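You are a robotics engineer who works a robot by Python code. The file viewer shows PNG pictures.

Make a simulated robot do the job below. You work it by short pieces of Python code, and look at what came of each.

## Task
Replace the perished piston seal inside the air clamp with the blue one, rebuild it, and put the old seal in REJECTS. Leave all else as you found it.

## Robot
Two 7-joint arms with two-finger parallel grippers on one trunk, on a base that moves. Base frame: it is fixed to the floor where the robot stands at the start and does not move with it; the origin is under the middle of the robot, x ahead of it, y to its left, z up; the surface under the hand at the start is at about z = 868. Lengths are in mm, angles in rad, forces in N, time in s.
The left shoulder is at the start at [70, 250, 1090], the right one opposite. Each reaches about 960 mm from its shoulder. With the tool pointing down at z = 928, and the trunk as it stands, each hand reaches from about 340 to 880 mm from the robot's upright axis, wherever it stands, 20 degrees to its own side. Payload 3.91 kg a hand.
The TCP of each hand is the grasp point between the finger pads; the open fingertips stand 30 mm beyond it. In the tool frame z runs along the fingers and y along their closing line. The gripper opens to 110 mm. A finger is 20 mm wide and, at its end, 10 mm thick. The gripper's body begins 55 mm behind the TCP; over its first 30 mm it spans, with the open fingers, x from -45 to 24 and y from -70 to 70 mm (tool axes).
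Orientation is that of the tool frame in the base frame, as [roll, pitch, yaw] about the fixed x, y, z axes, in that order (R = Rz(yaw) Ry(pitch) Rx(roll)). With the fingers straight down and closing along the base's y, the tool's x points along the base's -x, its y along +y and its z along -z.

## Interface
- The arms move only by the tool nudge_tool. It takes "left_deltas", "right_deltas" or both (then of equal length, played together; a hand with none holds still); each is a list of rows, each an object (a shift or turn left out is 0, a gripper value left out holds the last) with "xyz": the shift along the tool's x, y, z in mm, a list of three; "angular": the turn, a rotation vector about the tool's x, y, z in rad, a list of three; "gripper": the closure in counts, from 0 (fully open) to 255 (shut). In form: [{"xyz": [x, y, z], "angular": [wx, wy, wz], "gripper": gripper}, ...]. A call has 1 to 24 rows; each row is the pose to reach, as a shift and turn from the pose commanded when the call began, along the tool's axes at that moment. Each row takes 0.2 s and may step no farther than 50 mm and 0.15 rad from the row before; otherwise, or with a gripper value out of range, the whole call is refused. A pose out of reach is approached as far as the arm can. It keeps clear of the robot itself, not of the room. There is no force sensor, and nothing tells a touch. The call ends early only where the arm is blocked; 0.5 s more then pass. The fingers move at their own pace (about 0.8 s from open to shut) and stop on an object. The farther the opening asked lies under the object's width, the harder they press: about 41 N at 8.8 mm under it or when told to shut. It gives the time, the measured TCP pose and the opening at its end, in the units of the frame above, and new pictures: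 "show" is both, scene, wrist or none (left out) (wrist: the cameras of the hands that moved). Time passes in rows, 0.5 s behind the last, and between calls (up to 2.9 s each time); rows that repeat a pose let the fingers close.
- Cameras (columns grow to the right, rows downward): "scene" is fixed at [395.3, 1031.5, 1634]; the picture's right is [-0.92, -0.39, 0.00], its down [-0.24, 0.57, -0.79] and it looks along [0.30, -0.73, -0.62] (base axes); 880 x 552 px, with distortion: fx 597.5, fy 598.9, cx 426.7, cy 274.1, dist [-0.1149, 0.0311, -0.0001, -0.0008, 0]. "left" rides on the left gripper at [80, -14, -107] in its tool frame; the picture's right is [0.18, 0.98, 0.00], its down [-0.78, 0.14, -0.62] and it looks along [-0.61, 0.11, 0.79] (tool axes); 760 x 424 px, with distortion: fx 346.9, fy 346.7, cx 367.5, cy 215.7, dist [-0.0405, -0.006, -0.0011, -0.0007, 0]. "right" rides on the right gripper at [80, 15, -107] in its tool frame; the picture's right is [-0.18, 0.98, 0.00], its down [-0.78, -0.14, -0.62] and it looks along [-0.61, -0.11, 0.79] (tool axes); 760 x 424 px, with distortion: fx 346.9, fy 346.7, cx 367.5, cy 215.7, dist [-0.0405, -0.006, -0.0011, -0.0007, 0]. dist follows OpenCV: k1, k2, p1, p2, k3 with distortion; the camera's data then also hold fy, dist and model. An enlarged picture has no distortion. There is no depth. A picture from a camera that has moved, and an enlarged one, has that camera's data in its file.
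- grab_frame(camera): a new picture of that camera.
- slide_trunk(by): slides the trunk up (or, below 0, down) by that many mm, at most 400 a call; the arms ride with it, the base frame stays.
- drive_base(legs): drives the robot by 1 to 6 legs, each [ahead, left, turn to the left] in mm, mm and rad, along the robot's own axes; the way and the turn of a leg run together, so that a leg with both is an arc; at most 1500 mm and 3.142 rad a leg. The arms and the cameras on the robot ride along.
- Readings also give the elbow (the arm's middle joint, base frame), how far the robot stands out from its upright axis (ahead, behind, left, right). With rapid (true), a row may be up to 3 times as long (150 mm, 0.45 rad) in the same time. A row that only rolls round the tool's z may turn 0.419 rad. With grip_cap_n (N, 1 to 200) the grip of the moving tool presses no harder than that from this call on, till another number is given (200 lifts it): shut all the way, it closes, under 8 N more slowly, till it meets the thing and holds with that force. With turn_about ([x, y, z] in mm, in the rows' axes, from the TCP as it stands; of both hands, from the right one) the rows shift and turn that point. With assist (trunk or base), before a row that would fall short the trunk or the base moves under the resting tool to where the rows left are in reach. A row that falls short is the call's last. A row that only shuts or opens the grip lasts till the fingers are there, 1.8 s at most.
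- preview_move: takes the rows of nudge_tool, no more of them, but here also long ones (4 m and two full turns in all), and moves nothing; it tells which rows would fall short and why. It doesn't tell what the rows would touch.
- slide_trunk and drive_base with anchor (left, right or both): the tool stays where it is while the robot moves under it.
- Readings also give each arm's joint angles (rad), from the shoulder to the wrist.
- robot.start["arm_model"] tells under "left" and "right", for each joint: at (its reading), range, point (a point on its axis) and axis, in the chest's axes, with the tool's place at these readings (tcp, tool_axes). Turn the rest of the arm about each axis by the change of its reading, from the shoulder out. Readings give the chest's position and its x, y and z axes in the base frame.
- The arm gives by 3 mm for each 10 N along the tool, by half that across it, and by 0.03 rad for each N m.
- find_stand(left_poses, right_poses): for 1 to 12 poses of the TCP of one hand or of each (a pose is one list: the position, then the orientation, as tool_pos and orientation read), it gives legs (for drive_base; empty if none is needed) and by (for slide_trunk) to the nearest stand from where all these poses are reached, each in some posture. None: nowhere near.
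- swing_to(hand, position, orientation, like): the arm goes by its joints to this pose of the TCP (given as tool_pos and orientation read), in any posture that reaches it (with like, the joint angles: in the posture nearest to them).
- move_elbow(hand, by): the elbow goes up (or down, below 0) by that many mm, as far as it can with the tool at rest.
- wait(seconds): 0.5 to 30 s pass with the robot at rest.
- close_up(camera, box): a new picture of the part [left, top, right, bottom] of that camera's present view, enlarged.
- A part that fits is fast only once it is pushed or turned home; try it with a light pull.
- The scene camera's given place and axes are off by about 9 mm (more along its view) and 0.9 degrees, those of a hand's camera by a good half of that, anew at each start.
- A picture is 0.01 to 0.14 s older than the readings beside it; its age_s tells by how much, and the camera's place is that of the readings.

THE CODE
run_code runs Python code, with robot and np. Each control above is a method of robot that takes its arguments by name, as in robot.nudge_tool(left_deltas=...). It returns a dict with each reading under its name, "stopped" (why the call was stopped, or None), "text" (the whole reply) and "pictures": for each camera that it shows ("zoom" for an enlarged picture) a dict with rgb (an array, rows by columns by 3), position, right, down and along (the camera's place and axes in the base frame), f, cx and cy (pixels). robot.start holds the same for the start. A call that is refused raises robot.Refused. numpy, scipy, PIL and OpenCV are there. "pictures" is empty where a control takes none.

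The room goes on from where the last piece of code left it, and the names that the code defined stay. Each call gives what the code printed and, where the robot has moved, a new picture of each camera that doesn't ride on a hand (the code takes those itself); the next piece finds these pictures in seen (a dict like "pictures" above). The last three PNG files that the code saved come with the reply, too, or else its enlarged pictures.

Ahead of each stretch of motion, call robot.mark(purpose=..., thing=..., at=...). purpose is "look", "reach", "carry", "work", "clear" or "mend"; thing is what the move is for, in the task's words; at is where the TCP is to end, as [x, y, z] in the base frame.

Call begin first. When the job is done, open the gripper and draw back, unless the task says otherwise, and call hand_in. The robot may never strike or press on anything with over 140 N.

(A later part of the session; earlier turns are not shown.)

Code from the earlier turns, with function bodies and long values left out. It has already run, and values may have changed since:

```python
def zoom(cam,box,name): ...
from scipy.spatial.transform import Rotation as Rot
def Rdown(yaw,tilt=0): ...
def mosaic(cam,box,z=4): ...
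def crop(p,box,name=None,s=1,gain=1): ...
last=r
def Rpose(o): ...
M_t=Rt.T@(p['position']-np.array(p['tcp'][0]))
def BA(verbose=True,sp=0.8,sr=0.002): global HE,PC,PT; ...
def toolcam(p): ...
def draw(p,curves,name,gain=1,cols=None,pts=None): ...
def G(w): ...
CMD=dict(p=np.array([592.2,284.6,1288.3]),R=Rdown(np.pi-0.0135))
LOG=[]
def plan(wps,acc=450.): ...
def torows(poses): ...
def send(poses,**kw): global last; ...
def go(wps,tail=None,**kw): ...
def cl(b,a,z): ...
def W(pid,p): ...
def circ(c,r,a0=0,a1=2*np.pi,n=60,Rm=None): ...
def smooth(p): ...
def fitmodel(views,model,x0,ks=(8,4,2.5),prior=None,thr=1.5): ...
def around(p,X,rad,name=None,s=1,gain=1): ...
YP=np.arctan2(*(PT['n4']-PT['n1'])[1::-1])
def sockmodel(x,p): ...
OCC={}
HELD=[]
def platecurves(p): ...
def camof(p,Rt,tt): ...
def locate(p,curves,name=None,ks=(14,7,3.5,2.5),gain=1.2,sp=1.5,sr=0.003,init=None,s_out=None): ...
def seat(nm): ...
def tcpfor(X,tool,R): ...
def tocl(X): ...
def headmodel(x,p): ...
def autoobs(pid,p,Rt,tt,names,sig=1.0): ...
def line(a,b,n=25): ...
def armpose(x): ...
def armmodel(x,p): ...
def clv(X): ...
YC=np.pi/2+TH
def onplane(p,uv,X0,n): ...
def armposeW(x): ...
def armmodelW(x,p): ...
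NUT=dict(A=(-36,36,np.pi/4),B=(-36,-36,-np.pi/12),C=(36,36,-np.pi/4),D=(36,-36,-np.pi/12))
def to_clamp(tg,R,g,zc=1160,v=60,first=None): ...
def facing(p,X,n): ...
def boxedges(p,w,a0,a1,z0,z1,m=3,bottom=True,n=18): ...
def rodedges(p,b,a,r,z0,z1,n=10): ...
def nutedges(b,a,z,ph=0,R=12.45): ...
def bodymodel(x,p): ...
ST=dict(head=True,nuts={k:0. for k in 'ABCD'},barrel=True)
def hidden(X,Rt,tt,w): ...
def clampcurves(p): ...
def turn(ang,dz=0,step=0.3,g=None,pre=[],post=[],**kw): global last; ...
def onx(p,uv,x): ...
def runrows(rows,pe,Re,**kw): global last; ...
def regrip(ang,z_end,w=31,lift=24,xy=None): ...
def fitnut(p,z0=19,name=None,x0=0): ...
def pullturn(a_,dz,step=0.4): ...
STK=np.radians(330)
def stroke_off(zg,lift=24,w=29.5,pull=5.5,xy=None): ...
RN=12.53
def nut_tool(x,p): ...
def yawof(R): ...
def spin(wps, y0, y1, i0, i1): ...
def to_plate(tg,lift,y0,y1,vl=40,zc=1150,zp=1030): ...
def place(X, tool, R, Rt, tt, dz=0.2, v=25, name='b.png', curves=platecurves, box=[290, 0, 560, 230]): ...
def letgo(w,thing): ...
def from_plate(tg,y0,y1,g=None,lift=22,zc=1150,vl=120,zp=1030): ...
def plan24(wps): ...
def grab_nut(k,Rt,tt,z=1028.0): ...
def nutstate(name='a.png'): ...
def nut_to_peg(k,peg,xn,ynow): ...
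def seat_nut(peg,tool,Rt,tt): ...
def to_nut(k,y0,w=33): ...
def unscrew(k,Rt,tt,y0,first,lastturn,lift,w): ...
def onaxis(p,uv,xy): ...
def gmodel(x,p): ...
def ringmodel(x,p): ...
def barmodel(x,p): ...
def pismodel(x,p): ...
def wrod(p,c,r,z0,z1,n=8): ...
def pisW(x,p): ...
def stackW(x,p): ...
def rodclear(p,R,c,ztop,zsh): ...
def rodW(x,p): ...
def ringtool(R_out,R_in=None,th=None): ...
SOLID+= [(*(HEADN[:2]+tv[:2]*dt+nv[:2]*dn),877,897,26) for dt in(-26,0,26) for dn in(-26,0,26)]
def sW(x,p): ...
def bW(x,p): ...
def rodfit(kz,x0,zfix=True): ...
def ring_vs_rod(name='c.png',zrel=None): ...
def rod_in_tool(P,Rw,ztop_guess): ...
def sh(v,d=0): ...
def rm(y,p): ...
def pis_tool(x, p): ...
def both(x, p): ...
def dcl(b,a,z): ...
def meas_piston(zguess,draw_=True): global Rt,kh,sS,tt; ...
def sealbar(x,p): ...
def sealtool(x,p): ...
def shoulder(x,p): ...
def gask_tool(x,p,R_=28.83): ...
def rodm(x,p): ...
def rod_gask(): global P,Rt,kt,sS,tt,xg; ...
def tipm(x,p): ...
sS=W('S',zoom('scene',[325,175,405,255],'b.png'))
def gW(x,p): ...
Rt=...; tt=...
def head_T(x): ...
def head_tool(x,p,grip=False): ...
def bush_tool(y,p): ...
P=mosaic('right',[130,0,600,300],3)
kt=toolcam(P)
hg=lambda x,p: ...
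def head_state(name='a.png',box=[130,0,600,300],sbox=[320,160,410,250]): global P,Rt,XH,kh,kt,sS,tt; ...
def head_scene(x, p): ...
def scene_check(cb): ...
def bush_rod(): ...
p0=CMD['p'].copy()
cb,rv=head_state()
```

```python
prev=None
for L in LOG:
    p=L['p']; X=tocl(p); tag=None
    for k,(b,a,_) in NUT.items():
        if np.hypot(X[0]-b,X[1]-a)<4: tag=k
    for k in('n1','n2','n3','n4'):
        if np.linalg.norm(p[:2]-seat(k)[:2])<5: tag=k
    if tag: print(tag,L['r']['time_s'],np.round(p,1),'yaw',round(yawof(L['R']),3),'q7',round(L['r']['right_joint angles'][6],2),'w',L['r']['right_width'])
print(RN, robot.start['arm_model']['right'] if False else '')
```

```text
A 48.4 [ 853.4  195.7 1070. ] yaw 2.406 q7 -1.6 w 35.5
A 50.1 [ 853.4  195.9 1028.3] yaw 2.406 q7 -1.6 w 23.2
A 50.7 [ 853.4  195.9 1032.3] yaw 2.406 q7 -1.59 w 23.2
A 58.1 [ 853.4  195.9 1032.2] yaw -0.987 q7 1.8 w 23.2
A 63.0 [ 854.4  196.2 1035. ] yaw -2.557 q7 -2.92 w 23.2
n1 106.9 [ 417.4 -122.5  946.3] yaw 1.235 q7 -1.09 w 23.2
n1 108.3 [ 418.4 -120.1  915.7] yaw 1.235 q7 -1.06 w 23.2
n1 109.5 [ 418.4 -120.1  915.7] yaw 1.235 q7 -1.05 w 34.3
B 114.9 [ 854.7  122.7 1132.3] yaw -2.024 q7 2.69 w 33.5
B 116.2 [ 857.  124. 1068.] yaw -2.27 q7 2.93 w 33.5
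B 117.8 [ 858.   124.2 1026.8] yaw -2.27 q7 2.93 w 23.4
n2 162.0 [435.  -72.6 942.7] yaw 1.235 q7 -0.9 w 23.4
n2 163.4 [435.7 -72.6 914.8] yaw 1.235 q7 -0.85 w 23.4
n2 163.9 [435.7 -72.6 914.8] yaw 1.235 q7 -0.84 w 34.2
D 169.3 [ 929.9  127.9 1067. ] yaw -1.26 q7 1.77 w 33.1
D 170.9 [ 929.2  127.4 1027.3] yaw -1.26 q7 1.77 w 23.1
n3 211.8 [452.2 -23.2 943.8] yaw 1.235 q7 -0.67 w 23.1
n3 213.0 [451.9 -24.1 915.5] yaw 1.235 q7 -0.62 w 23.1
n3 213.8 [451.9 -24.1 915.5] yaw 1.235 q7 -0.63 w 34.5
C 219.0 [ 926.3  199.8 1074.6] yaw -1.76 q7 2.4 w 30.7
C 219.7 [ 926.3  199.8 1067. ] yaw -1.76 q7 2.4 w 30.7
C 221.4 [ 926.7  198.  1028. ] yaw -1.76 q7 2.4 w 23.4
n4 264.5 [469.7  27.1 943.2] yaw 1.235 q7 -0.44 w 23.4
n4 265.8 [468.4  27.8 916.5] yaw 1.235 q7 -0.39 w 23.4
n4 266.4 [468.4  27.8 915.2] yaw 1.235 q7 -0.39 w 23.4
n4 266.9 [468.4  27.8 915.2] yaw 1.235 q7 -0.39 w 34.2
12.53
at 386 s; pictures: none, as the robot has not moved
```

```python
NUTNAME='brass nut of the air clamp'
def hover_nut(peg,y0,yp,lift=45,w=34,vl=150):
    global P,kt,Rt,tt
    tg=np.r_[seat(peg)[:2],939]+[1.2,1.5,0]
    robot.mark(purpose='reach',thing=NUTNAME,at=np.r_[seat(peg)[:2],916].tolist())
    wps=to_plate(tg,lift,y0,yp,vl=vl,zc=1125,zp=1060); wps[-3]['g']=G(w)
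    for w_ in wps: w_['w']=0.745
    ps=plan(wps); print([np.round(p).tolist() for p,R,g in ps]); go(wps)
    P=mosaic('right',[250,0,500,240],3); HELD[:]=[]
    try: Rt,tt=locate(P,platecurves,None)
    except Exception as e: print('no nest in view'); Rt,tt=Rpose(last['right_orientation']),np.array(last['right_tool_pos'])+[0.8,0.5,0.3]
    kt=toolcam(P); smooth(kt); x0=(np.r_[seat(peg)[:2],seat(peg)[2]+20]-tt)@Rt; best=None
    for dx,dy in((0,0),(1.5,0),(-1.5,0),(0,1.5),(0,-1.5)):
        x,e,n=fitmodel([kt],nut_tool,[x0[0]+dx,x0[1]+dy,x0[2],np.pi/12,13,3.4],ks=(10,5,3),prior=[3,3,0.3,0.1,0.5,0.3])
        if best is None or e/n<best[1]/best[2]: best=(x,e,n)
    x,e,n=best; print('expected',x0,'nut',np.round(x,2).tolist(),round(e,2),n)
    draw(kt,nut_tool(x,kt),'a.png'); return x
robot.mark(purpose='clear',thing='cylinder head',at=cl(0,0,1110).tolist())
send([(CMD['p']+[0,0,2.5],CMD['R'],G(106))]); HELD[:]=[]; ST['head']=True
YN=YP+np.pi/6
xn=hover_nut('n4',YC,YN,lift=55)
zoom('scene',[320,165,410,255],'b.png')
```

```text
[1 rows] t=386.3 cmd=[ 892.2  161.7 1005.2] err=[-2.1 -0.4 -0.4] rot=[-0.8  2.4  0.1] w=106.1 q=[1.38, 0.68, -1.48, 1.35, -1.72, 1.51, -0.97] chestz=1283.6
[[892.0, 162.0, 1014.0], [892.0, 162.0, 1040.0], [892.0, 162.0, 1071.0], [886.0, 160.0, 1113.0], [843.0, 146.0, 1117.0], [799.0, 132.0, 1111.0], [755.0, 118.0, 1104.0], [711.0, 103.0, 1097.0], [667.0, 89.0, 1090.0], [622.0, 75.0, 1084.0], [578.0, 61.0, 1077.0], [534.0, 47.0, 1070.0], [492.0, 33.0, 1057.0], [470.0, 26.0, 1018.0], [469.0, 26.0, 980.0], [469.0, 26.0, 959.0], [469.0, 26.0, 947.0], [469.0, 26.0, 939.0]]
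[18 rows] t=390.2 cmd=[469.4  25.8 939. ] err=[ 24.    8.2 120.4] rot=[  2.    6.  -22.3] w=33.9 q=[1.32, 1.75, -1.47, 2.52, -1.66, 1.46, -0.97] chestz=1281.0
STOPPED None time_s: 390.2
left_tool_pos: [800.4, 674.6, 1329.5]
left_orientation: [3.14, -0.002, 3.127]
left_width: 110.1
left_joint angles: [1.799, 0.705, -1.271, 1.557, 1.756, -2.016, 0.922]
left_elbow: [583.1, 930.8, 1355.8]
right_tool_pos: [493.4, 34.0, 1059.4]
right_orientation: [-3.136, -0.003, 1.736]
right_width: 33.9
right_joint angles: [1.325, 1.747, -1.47, 2.515, -1.656, 1.456, -0.974]
right_elbow: [211.7, -205.2, 1297.4]
right hand out of reach, approached as far as the arm can: row 13 (row 13: joint 4 at its end (1 is at the shoulder); short by 5.0 mm and 0.0 rad)
right joints allow a turn about the tool's z of: [3.84, -1.92]
trunk travel left (down, up): [-718.0, 222.0]
robot x, y, heading: [200.6, 439.9, -0.017]
stands out: [656.0, 290.0, 576.0, 722.0]
chest position: [202.7, 440.3, 1281.0]
chest axes: [[0.9999, -0.0143, -0.003], [0.0143, 0.9999, 0.0007], [0.003, -0.0008, 1.0]]
Traceback (most recent call last):
  File "code136", line 21, in <module>
    xn=hover_nut('n4',YC,YN,lift=55)
  File "code136", line 8, in hover_nut
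    ps=plan(wps); print([np.round(p).tolist() for p,R,g in ps]); go(wps)
                                                                 ~~^^^^^
  File "code17", line 56, in go
    return send(ps,**kw)
  File "code17", line 51, in send
    print('STOPPED',r['stopped'],r['text']); raise RuntimeError('stopped')
                                             ^^^^^^^^^^^^^^^^^^^^^^^^^^^^^
RuntimeError: stopped
at 390 s; pictures: scene
```

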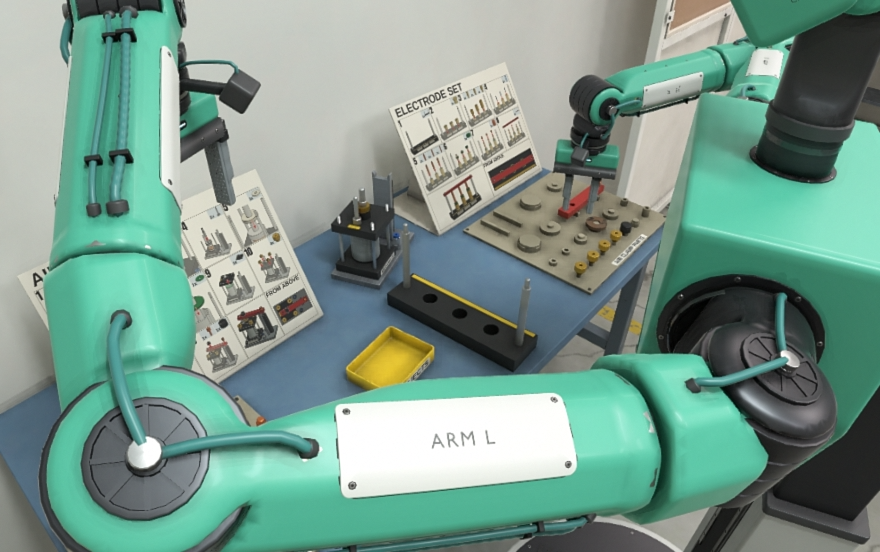

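```python
CMD['p']=np.array([494.0,34.5,1059.0]); CMD['R']=Rdown(1.737)
tg=np.r_[seat('n4')[:2],939]+[1.2,1.5,0]
wps=[dict(p=tg+[0,0,45],R=Rdown(YN),r=25),dict(p=tg+[0,0,20]),dict(p=tg,v=60)]
ps=plan(wps); r=robot.preview_move(right_deltas=torows(ps)); print(r['text'])
def look_nut(peg):
    global P,kt,Rt,tt
    P=mosaic('right',[250,0,500,240],3); HELD[:]=[]
    try: Rt,tt=locate(P,platecurves,None)
    except Exception as e: print('no nest in view'); Rt,tt=Rpose(last['right_orientation']),np.array(last['right_tool_pos'])+[0.8,0.5,0.3]
    kt=toolcam(P); smooth(kt); x0=(np.r_[seat(peg)[:2],seat(peg)[2]+20]-tt)@Rt; best=None
    for dx,dy in((0,0),(1.5,0),(-1.5,0),(0,1.5),(0,-1.5)):
        x,e,n=fitmodel([kt],nut_tool,[x0[0]+dx,x0[1]+dy,x0[2],np.pi/12,13,3.4],ks=(10,5,3),prior=[3,3,0.3,0.1,0.5,0.3])
        if best is None or e/n<best[1]/best[2]: best=(x,e,n)
    x,e,n=best; print('expected',x0,'nut',np.round(x,2).tolist(),round(e,2),n)
    draw(kt,nut_tool(x,kt),'a.png'); return x
if 'short' not in r['text'] or 'no row' in r['text'].lower():
    go(wps); xn=look_nut('n4')
```

```text
every row is in reach
[7 rows] t=391.9 cmd=[469.4  25.8 939. ] err=[-0.6 -2.5  1.4] rot=[ 3.5  8.4 -7.3] w=33.9 q=[1.08, 1.7, -1.71, 2.44, -2.03, 1.14, -0.93] chestz=1281.0
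locate: n 90 of 90 med 0.25 vs reading [ 1.1  0.4 -1.1] [0.3 0.  0.2] | vs cmd [1.28, -2.12, -0.1] [ 4.8  6.3 -8.8]
expected [ 0.8 -2.1 41.4] nut [-1.09, -2.48, 45.62, 0.24, 13.19, 3.66] 0.26 75
at 392 s; pictures: scene, a.png
```

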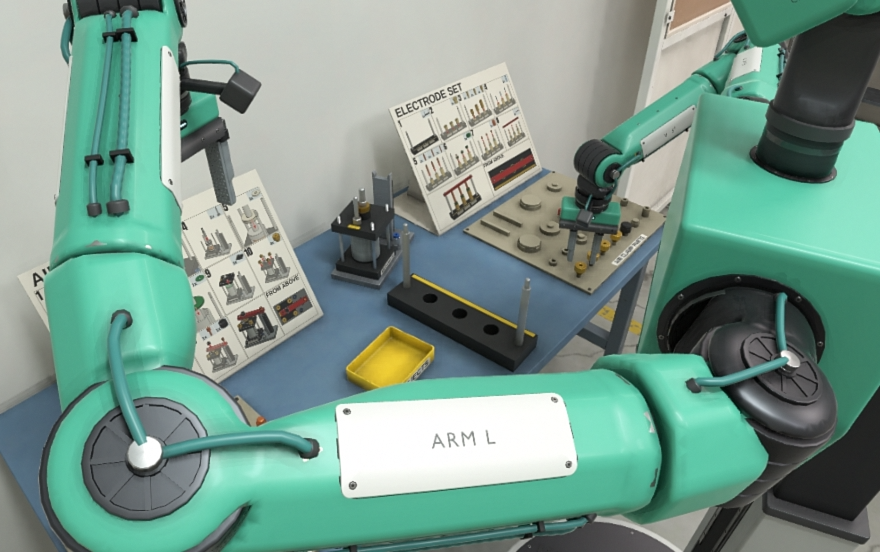

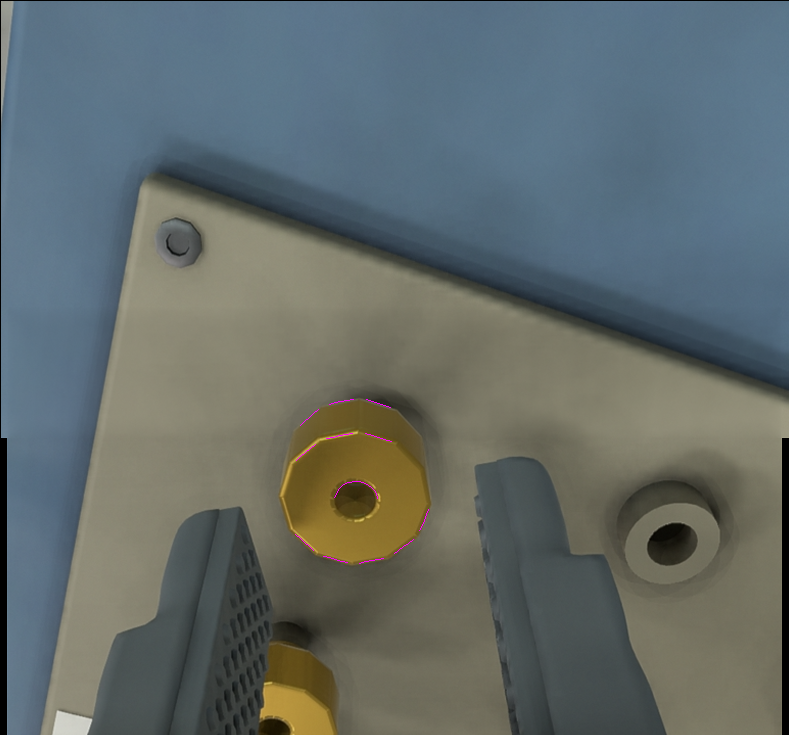

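```python
CMD['R']=Rot.from_rotvec([0.003,0.004,-0.008]).as_matrix()@CMD['R']
def nut_at_depth(x,z):
    c=M_t+HE[:3]; return c+(np.array(x[:3])-c)*(z-c[2])/(x[2]-c[2])
def take_nut(peg,x,yp):
    global P,xn,kt
    zexp=((np.r_[seat(peg)[:2],seat(peg)[2]+20]-tt)@Rt)[2]; X=nut_at_depth(x,zexp); d=Rt@X; print('nut at',X)
    tg=CMD['p']+d+[0,0,18.2]
    go([dict(p=tg+[0,0,12],R=Rdown(yp),v=70,r=5),dict(p=tg,v=40)],tail=255)
    assert 22.5<last['right_width']<25.2
    P=mosaic('right',[310,130,430,250],6); xn=fitnut(P,18.4,'a.png')
take_nut('n4',xn,YN)
```

```text
nut at [ 1.2 -2.  41.4]
[4 rows] t=393.5 cmd=[467.   26.8 915.8] err=[-0.  -1.5 -0.5] rot=[ 0.7  1.8 10.7] w=23.4 q=[1.04, 1.67, -1.74, 2.42, -2.11, 1.08, -0.9] chestz=1281.0
nut in hand [-1.19, -0.25, 19.0, 0.26, 12.58, 3.5] 0.21 75
at 393 s; pictures: scene, a.png
```

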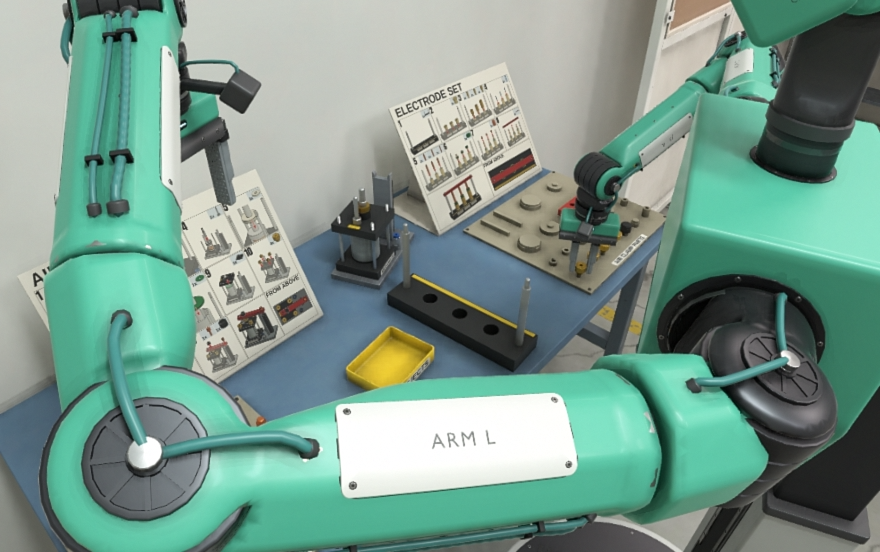

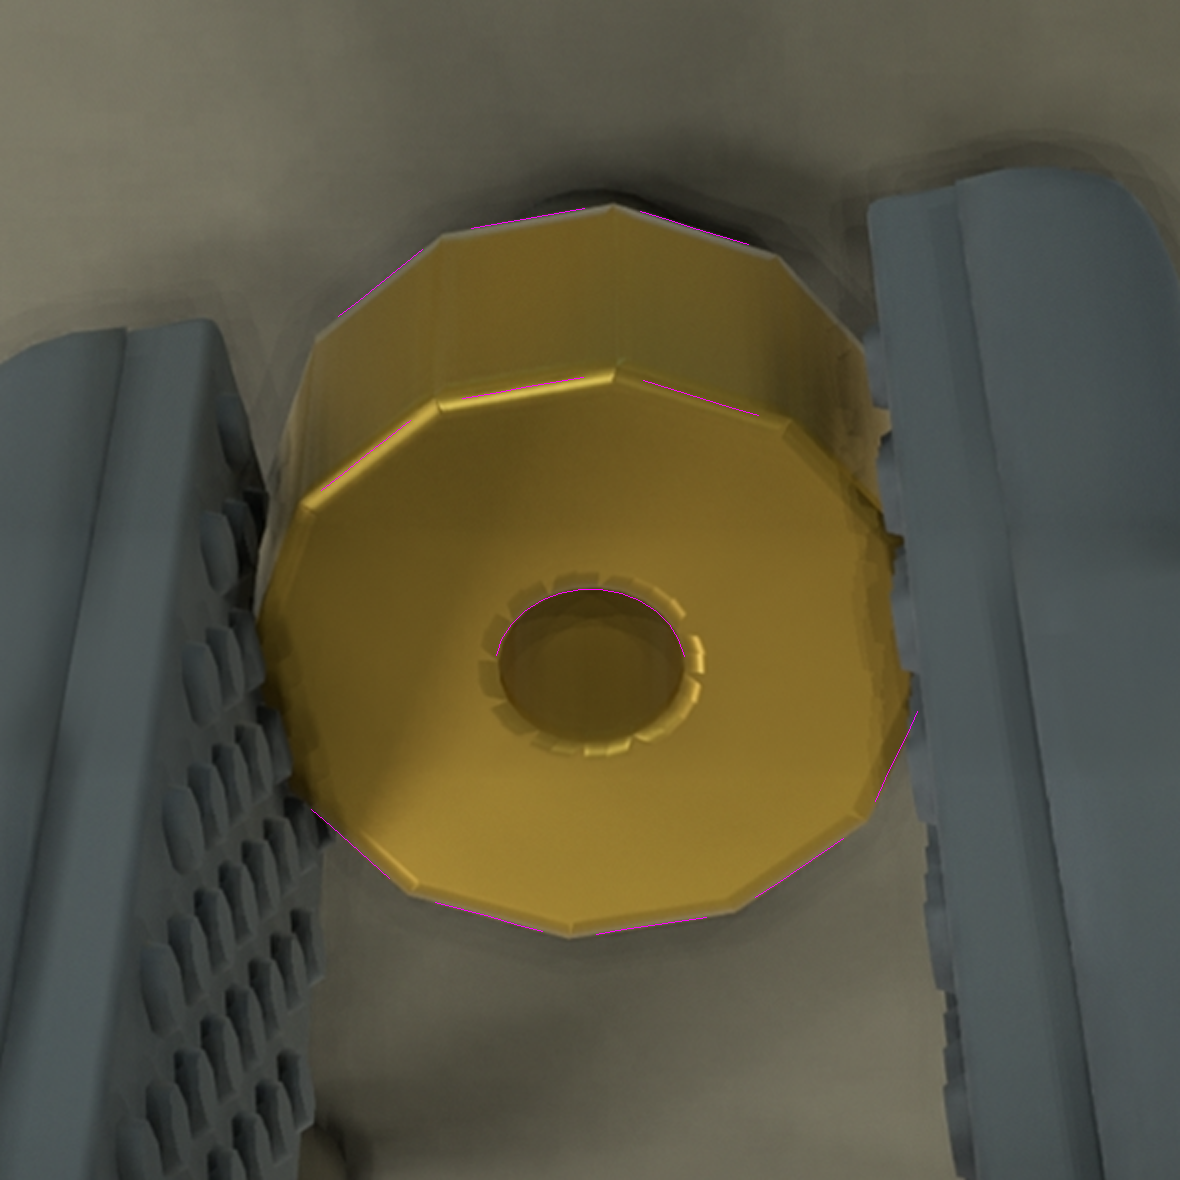

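```python
YS={'C':3.50,'B':3.52,'A':3.665,'D':3.37}
def carry_nut(k,peg,yp):
    global xn
    b,a,_=NUT[k]; X=nut_at_depth(xn,xn[2]); R=Rdown(YS[k])
    tg=tcpfor(cl(b,a,1011),(X[0]+0.25,0,X[2]+19.5),R)+[1.0,0,-0.5]
    robot.mark(purpose='carry',thing=NUTNAME,at=cl(b,a,1032).tolist())
    wps=from_plate(tg,yp,YS[k],lift=12,zc=1128,vl=60,zp=995)
    for w_ in wps: w_['w']=0.745
    ps=plan(wps); print([np.round(p).tolist() for p,R,g in ps])
    r=robot.preview_move(right_deltas=torows(ps[:24])); print(r['text']); assert 'every row is in reach' in r['text']
    go(wps); OCC.pop(peg,None); SOLID[:]=[s for s in SOLID if np.hypot(s[0]-seat(peg)[0],s[1]-seat(peg)[1])>1]
    return nut_over(k)
def nut_over(k,sbox=[320,175,410,245]):
    global P,Rt,tt,xn,sS
    b,a,_=NUT[k]
    HELD[:]=[('cyl',xn[0],0,xn[2],xn[2]+13,12.6),('cyl',xn[0],0,xn[2],xn[2]+20,7)]
    P=mosaic('right',[200,0,530,260],3); Rt,tt=locate(P,clampcurves,'a.png',gain=1.4)
    try:
        x=fitnut(P,xn[2],x0=xn[0])
        if abs(x[2]-xn[2])<3: 
            c=M_t+HE[:3]; Xr=nut_at_depth(x,xn[2]); print('  same depth',np.round(Xr,2).tolist())
    except Exception as e: print(e)
    X=tocl(tt+Rt@np.array([xn[0]+0.25,-0.1,xn[2]+19.5])); print('nut bottom vs stud',np.round(X-[b,a,0],2).tolist())
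    sS=W('S',zoom('scene',sbox,'b.png')); sS['cam']='scene'; smooth(sS)
    return X-[b,a,0]
E=carry_nut('C','n4',YN)
```

```text
[[467.0, 27.0, 923.0], [467.0, 27.0, 938.0], [467.0, 27.0, 967.0], [487.0, 34.0, 996.0], [524.0, 48.0, 1012.0], [565.0, 64.0, 1023.0], [605.0, 79.0, 1035.0], [646.0, 94.0, 1047.0], [686.0, 109.0, 1059.0], [727.0, 124.0, 1070.0], [767.0, 140.0, 1082.0], [808.0, 155.0, 1094.0], [848.0, 170.0, 1106.0], [888.0, 185.0, 1117.0], [919.0, 197.0, 1116.0], [925.0, 199.0, 1086.0], [925.0, 199.0, 1068.0], [925.0, 199.0, 1056.0], [925.0, 199.0, 1049.0]]
every row is in reach
[19 rows] t=398.2 cmd=[ 925.5  199.1 1049. ] err=[-0.6  0.2  0.2] rot=[-3.5  1.9  2.2] w=23.4 q=[1.48, 0.55, -1.5, 1.22, -1.66, 1.56, -2.86] chestz=1279.9
locate: n 73 of 172 med 0.4 vs reading [ 1.  -0.2  1.1] [-0.5 -0.5  1.8] | vs cmd [0.1, 0.6, 0.9] [-2.2  3.6  3.3]
nut in hand [-0.39, -0.09, 18.08, 0.26, 11.86, 3.28] 0.06 75
  same depth [-0.99, -0.21, 19.0]
nut bottom vs stud [1.01, 0.37, 1011.4]
at 398 s; pictures: scene, a.png, b.png
```

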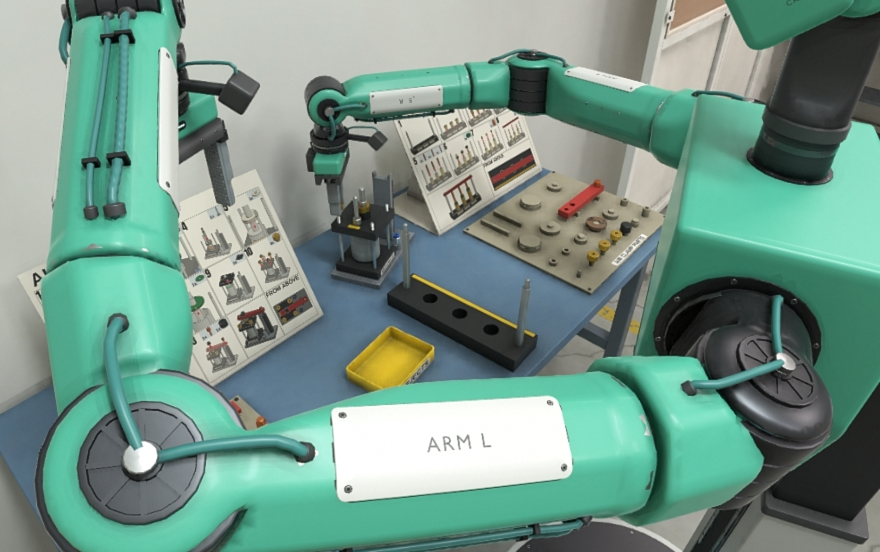

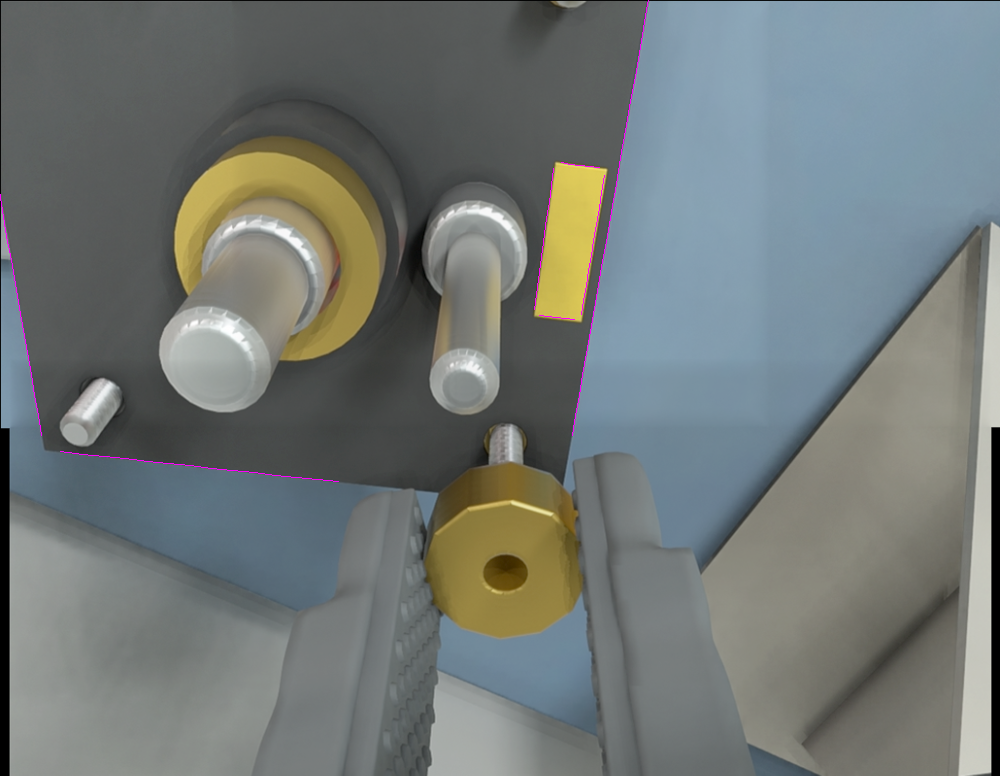

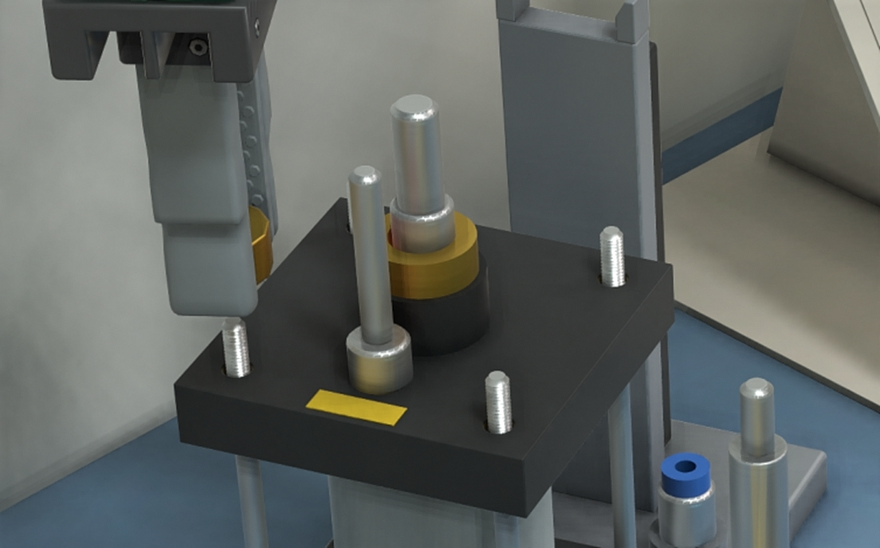

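```python
def studs_fit(views,k,z0=991,z1=1001):
    b,a,_=NUT[k]; return fitmodel(views,lambda x,p:rodedges(p,b+x[0],a+x[1],x[2],z0,z1,10),[0,0,3],ks=(5,3),prior=[1,1,0.2])
kh=camof(P,Rt,tt); kh['cam']='right'; smooth(kh)
print('hand',studs_fit([kh],'C',990.5,998)); print('scene',[np.round(studs_fit([sS],k)[0],2).tolist() for k in 'CAB'])
def nutW(p,Rt,tt,x):
    c=np.array([x[0]+0.25,-0.1,x[2]-0.45]); C=[]
    for z in(0,13):
        t=np.arange(13)*np.pi/6+np.pi/12; C.append(tt+(c+np.c_[12.5*np.cos(t),12.5*np.sin(t),z+0*t])@Rt.T)
    for y in(-21.7,-11.7,11.7,21.7): C.append(tt+np.array([(-10,y,5),(-10,y,30),(10,y,30),(10,y,5)])@Rt.T)
    return C
b,a,_=NUT['C']
q=crop(sS,[120,160,340,400],s=4); draw(q,nutW(q,Rt,tt,xn)+rodedges(q,b,a,3,990,1004),'b.png',gain=1.2)
q=around(kh,cl(b,a,1005),25,s=4); draw(q,nutW(q,Rt,tt,xn)[:2]+rodedges(q,b,a,3,990,1004)+[circ(cl(b,a,989.5),4.1)],'a.png',gain=1.2)
```

```text
hand (array([-0. ,  0.2,  3. ]), 0.18690684807838118, 23)
scene [[0.18, 0.1, 2.92], [0.1, 0.04, 2.9], [0.18, 0.07, 2.83]]
at 398 s; pictures: b.png, a.png
```

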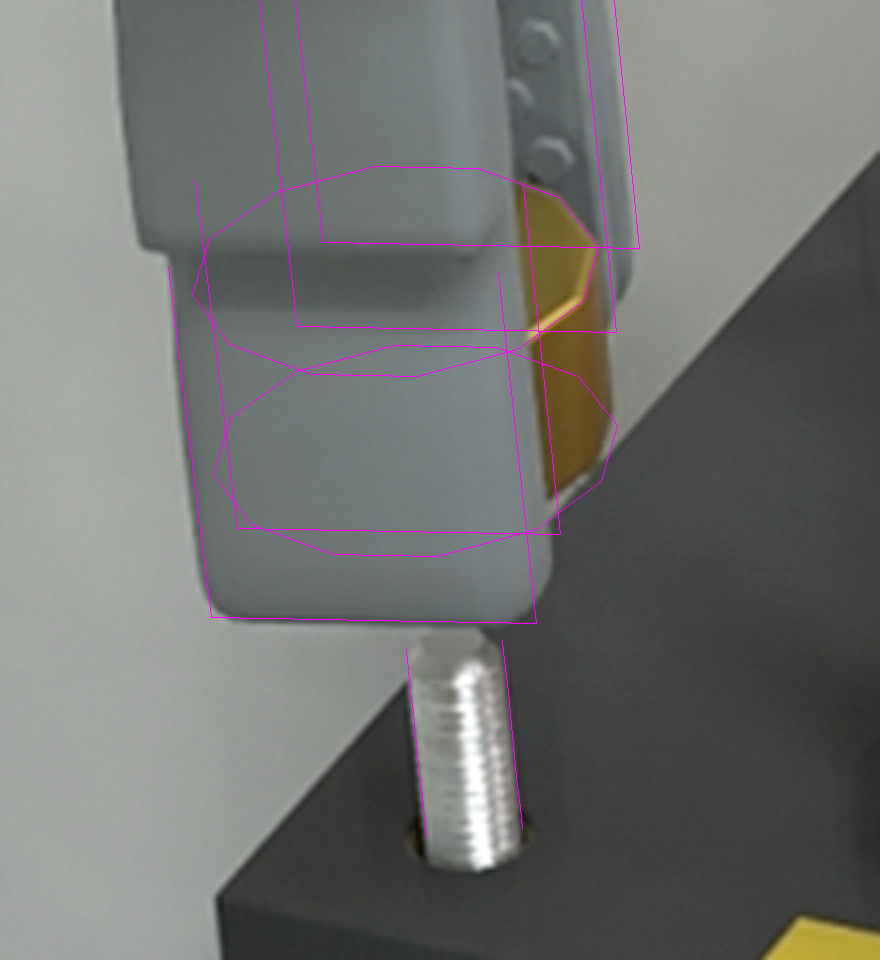

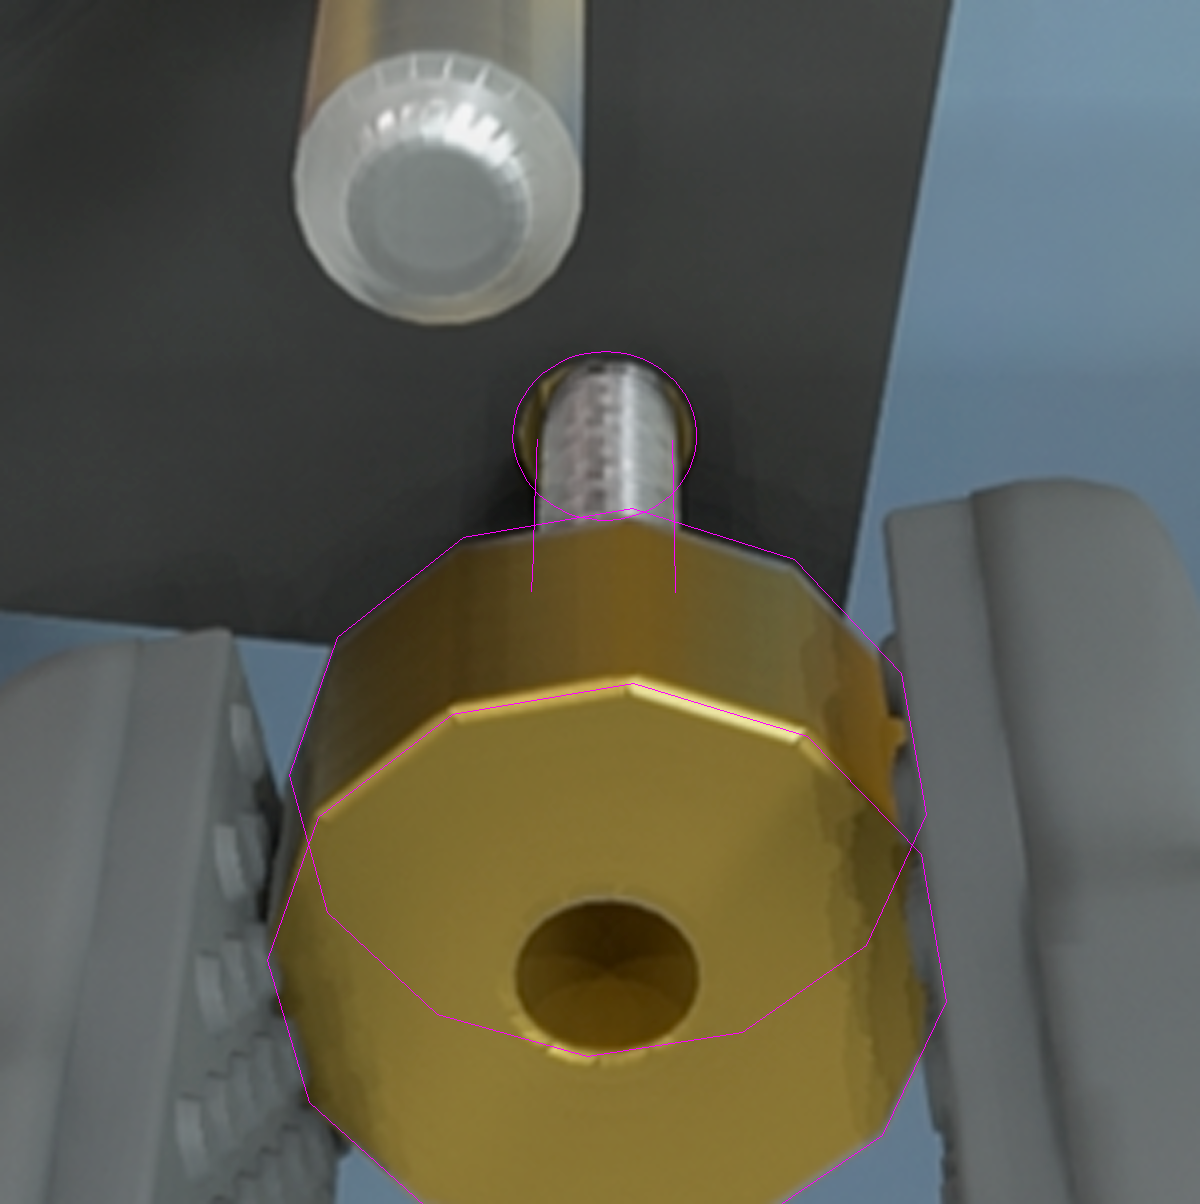

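```python
def nut_on(k,E,zb=998.5):
    p0=CMD['p'].copy(); c=-(E[:2]-[0.15,0.1])
    go([dict(p=p0+dcl(*c,1007-E[2]),v=25),dict(p=p0+dcl(*c,1003-E[2]),v=15),dict(p=p0+dcl(*c,zb-E[2]),v=25)])
    return nut_over(k)
E=nut_on('C',E)
```

```text
[4 rows] t=399.3 cmd=[ 924.6  198.8 1036.1] err=[-0.8 -1.4 -1. ] rot=[-4.2  3.8  2.2] w=23.4 q=[1.46, 0.56, -1.51, 1.22, -1.66, 1.54, -2.86] chestz=1279.9
locate: n 63 of 169 med 0.48 vs reading [0.8 0.4 1.2] [-0.4 -0.4  1.4] | vs cmd [0.14, 0.34, 0.1] [-2.1  5.4  3.5]
nut in hand [-0.43, -0.1, 18.12, 0.25, 11.95, 3.29] 0.08 74
  same depth [-1.0, -0.21, 19.0]
nut bottom vs stud [0.11, -0.15, 997.7]
at 399 s; pictures: scene, a.png, b.png
```

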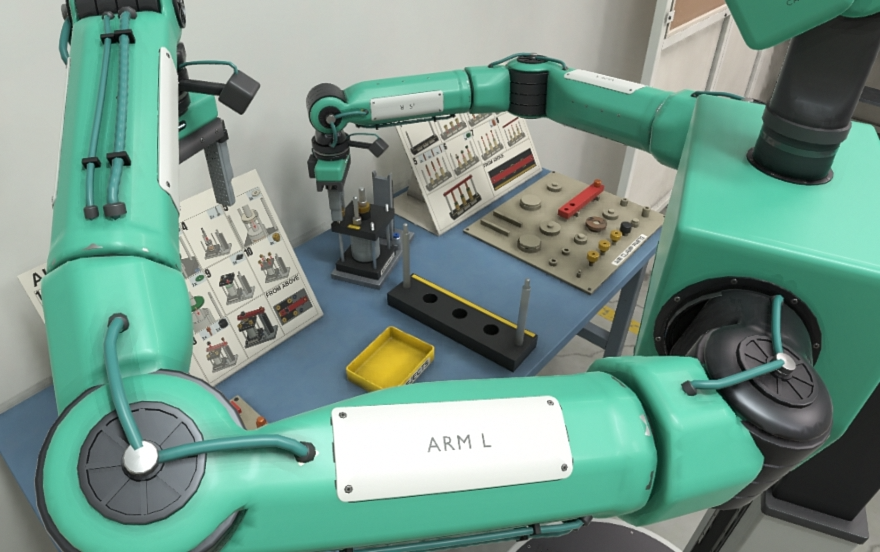

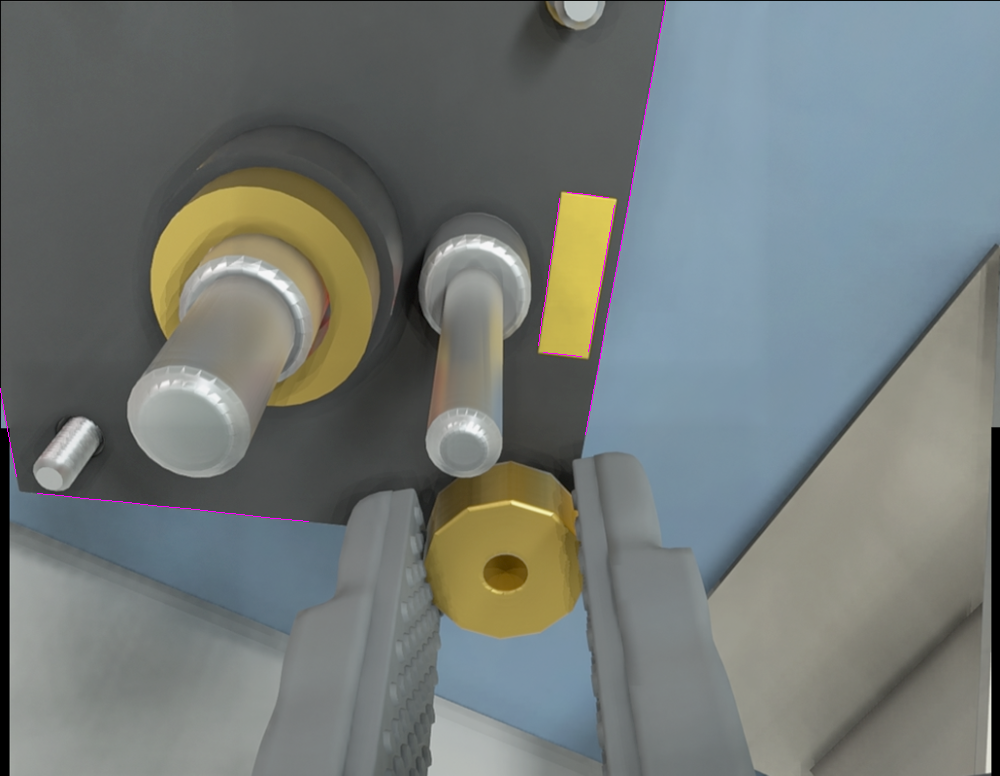

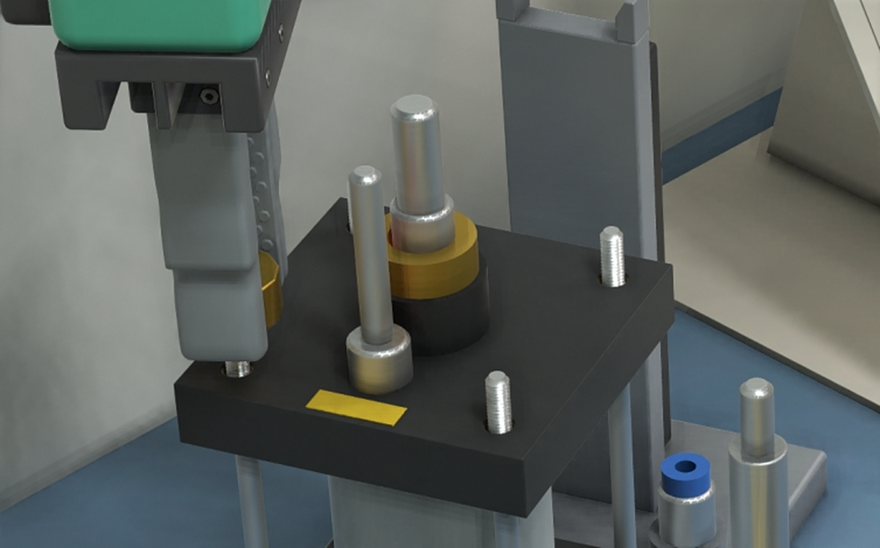

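```python
robot.mark(purpose='work',thing=NUTNAME,at=cl(36,36,1028).tolist())
p0=CMD['p'].copy(); dx=CMD['R']@np.array([-0.4,0,0])
send([(p0+[0,0,-3.5],CMD['R'],None),(p0+dx+[0,0,-6.5],CMD['R'],None)])
def nut_z(k,name='a.png',box=[200,0,530,260]):
    global P,Rt,tt,xn
    b,a,_=NUT[k]; HELD[:]=[('cyl',0,0,18,38,13)]
    P=mosaic('right',box,3); Rt,tt=locate(P,clampcurves,name,gain=1.4)
    x=fitnut(P,19,x0=0)
    # the nut is on the stud: take its depth from the ray through its fitted centre and the stud's axis
    c=tt+Rt@(M_t+HE[:3]); d=tt+Rt@x[:3]-c; s=((cl(b+0.15,a+0.1,0)-c)[:2]@d[:2])/(d[:2]@d[:2]); Xr=c+s*d
    print('   nut top z: by size',round(float((tt+Rt@x[:3])[2]),2),'by axis',round(float(Xr[2]),2),'| tcp vs stud',np.round(tocl(tt)-[b,a,0],2).tolist(),'phase',round(x[3],3))
    return x
x=nut_z('C','b.png')
pullturn(-STK,-0.5)
x=nut_z('C')
```

```text
[2 rows] t=400.1 cmd=[ 925.   199.  1029.6] err=[-1.1  0.7  1.3] rot=[-0.9  0.7  2.2] w=23.4 q=[1.45, 0.55, -1.51, 1.21, -1.67, 1.53, -2.86] chestz=1279.6
locate: n 58 of 167 med 0.36 vs reading [ 1.  -0.9  1.4] [-0.9 -0.3  1.1] | vs cmd [-0.46, 0.53, 2.53] [-0.5  3.1  2.6]
nut in hand [-0.38, -0.09, 18.09, 0.26, 14.09, 3.29] 0.11 64
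   nut top z: by size 1014.03 by axis 1013.09 | tcp vs stud [-0.82, 0.07, 1032.13] phase 0.261
[16 rows] t=403.7 cmd=[ 925.   199.  1029.1] err=[-2.4  0.2  1.3] rot=[-1.9  0.8  0.6] w=23.4 q=[1.31, 0.53, -1.25, 1.21, -1.85, 1.66, 2.88]
locate: n 60 of 120 med 0.2 vs reading [ 2.5 -0.9  1.3] [-0.4 -0.3  1. ] | vs cmd [-0.31, 0.31, 2.04] [-1.2  1.9  1.8]
nut in hand [-0.13, -0.03, 17.58, 0.26, 11.9, 3.31] 0.11 75
   nut top z: by size 1013.55 by axis 1012.47 | tcp vs stud [-0.67, -0.16, 1031.14] phase 0.258
at 404 s; pictures: scene, b.png, a.png
```

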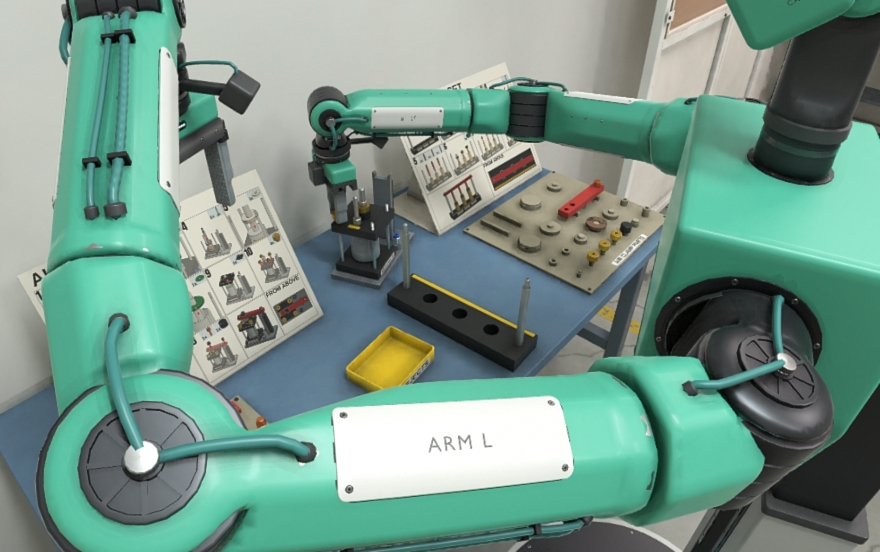

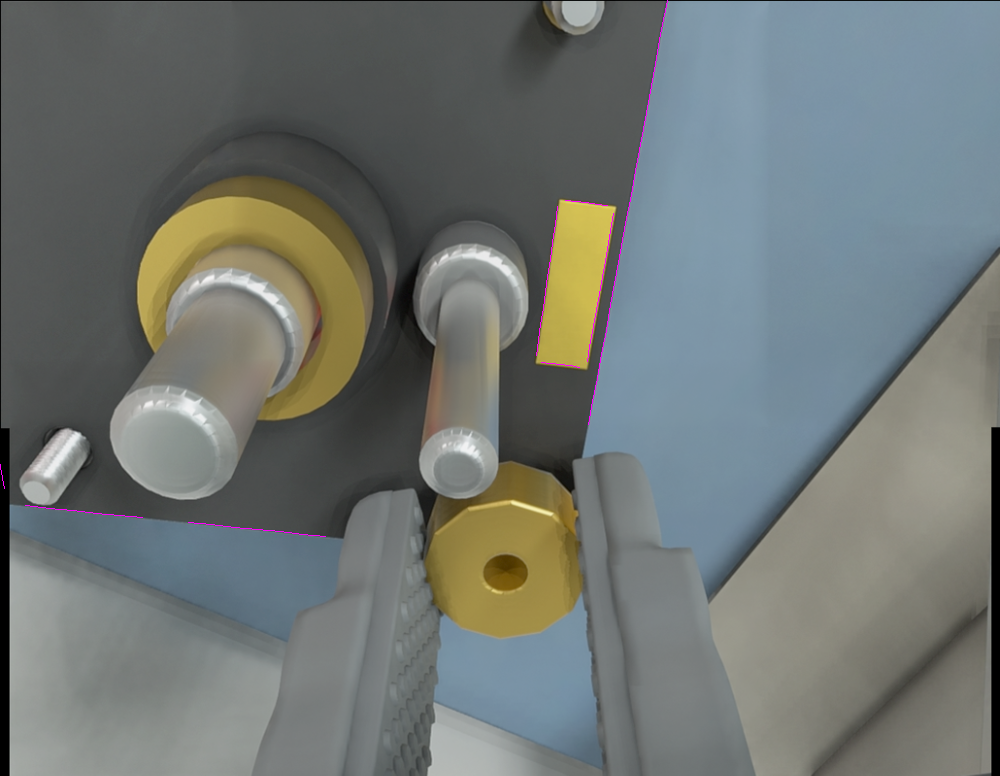

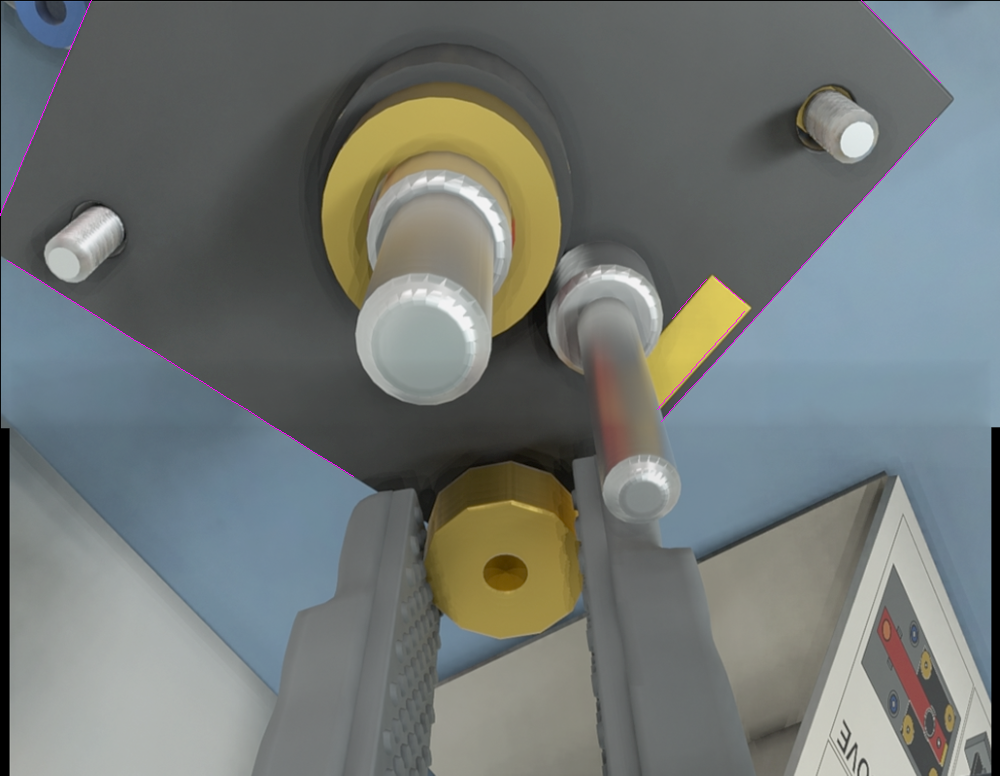

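```python
def stroke_on(z,xy,lift,w,ang=STK,push=1.6,back=STK):
    rows,pe,Re=regrip(back,z,w=w,lift=lift,xy=xy); runrows(rows,pe,Re)
    assert 22.5<last['right_width']<25.2
    return pullturn(-ang,-push)
xy=np.array([925.4,199.1])
for i in range(3):
    stroke_on(1030.6-0.92*i,xy,24,29.5)
    if i!=1: x=nut_z('C','ab'[i//2]+'.png')
```

```text
[22 rows] t=408.8 cmd=[ 925.4  199.1 1030.6] err=[-2.5  0.6  0.1] rot=[-3.7 -0.3  2.2] w=23.4 q=[1.44, 0.55, -1.48, 1.21, -1.69, 1.55, -2.86]
[16 rows] t=412.5 cmd=[ 925.4  199.1 1029. ] err=[-1.5 -0.1  0.1] rot=[-1.9  2.4 -0.4] w=23.4 q=[1.3, 0.52, -1.24, 1.21, -1.86, 1.67, 2.88]
locate: n 58 of 118 med 0.2 vs reading [1.4 0.1 0.8] [-0.2 -0.2  1.1] | vs cmd [-0.33, 0.52, 1.45] [-1.   4.   0.2]
nut in hand [0.38, -0.0, 17.81, 0.26, 11.88, 3.32] 0.07 75
   nut top z: by size 1012.64 by axis 1011.54 | tcp vs stud [-0.27, 0.17, 1030.45] phase 0.258
[21 rows] t=417.5 cmd=[ 925.4  199.1 1029.7] err=[-1.   0.2 -0.4] rot=[-2.3  4.5  9.2] w=23.4 q=[1.44, 0.55, -1.48, 1.21, -1.69, 1.55, -2.87]
[16 rows] t=421.1 cmd=[ 925.4  199.1 1028.1] err=[-1.   0.3 -0.3] rot=[-1.1  0.2  5.6] w=23.4 q=[1.28, 0.52, -1.2, 1.21, -1.89, 1.68, 2.86]
[21 rows] t=426.2 cmd=[ 925.4  199.1 1028.8] err=[-0.5  0.4 -1.1] rot=[-5.4  1.2  6.2] w=23.4 q=[1.43, 0.55, -1.48, 1.21, -1.7, 1.55, -2.86]
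[16 rows] t=429.8 cmd=[ 925.4  199.1 1027.2] err=[-1.5  1.9  1.2] rot=[-0.4  1.1  2.6] w=23.4 q=[1.27, 0.52, -1.18, 1.21, -1.91, 1.69, 2.86]
locate: n 56 of 118 med 0.17 vs reading [ 1.6 -0.9  0.3] [-0.4 -0.4  1.6] | vs cmd [0.17, 1.17, 1.55] [0.7 2.9 4.4]
nut in hand [1.23, -0.02, 17.92, 0.26, 11.88, 3.3] 0.17 75
   nut top z: by size 1010.8 by axis 1009.68 | tcp vs stud [0.27, 0.79, 1028.71] phase 0.26
at 430 s; pictures: scene, a.png, b.png
```

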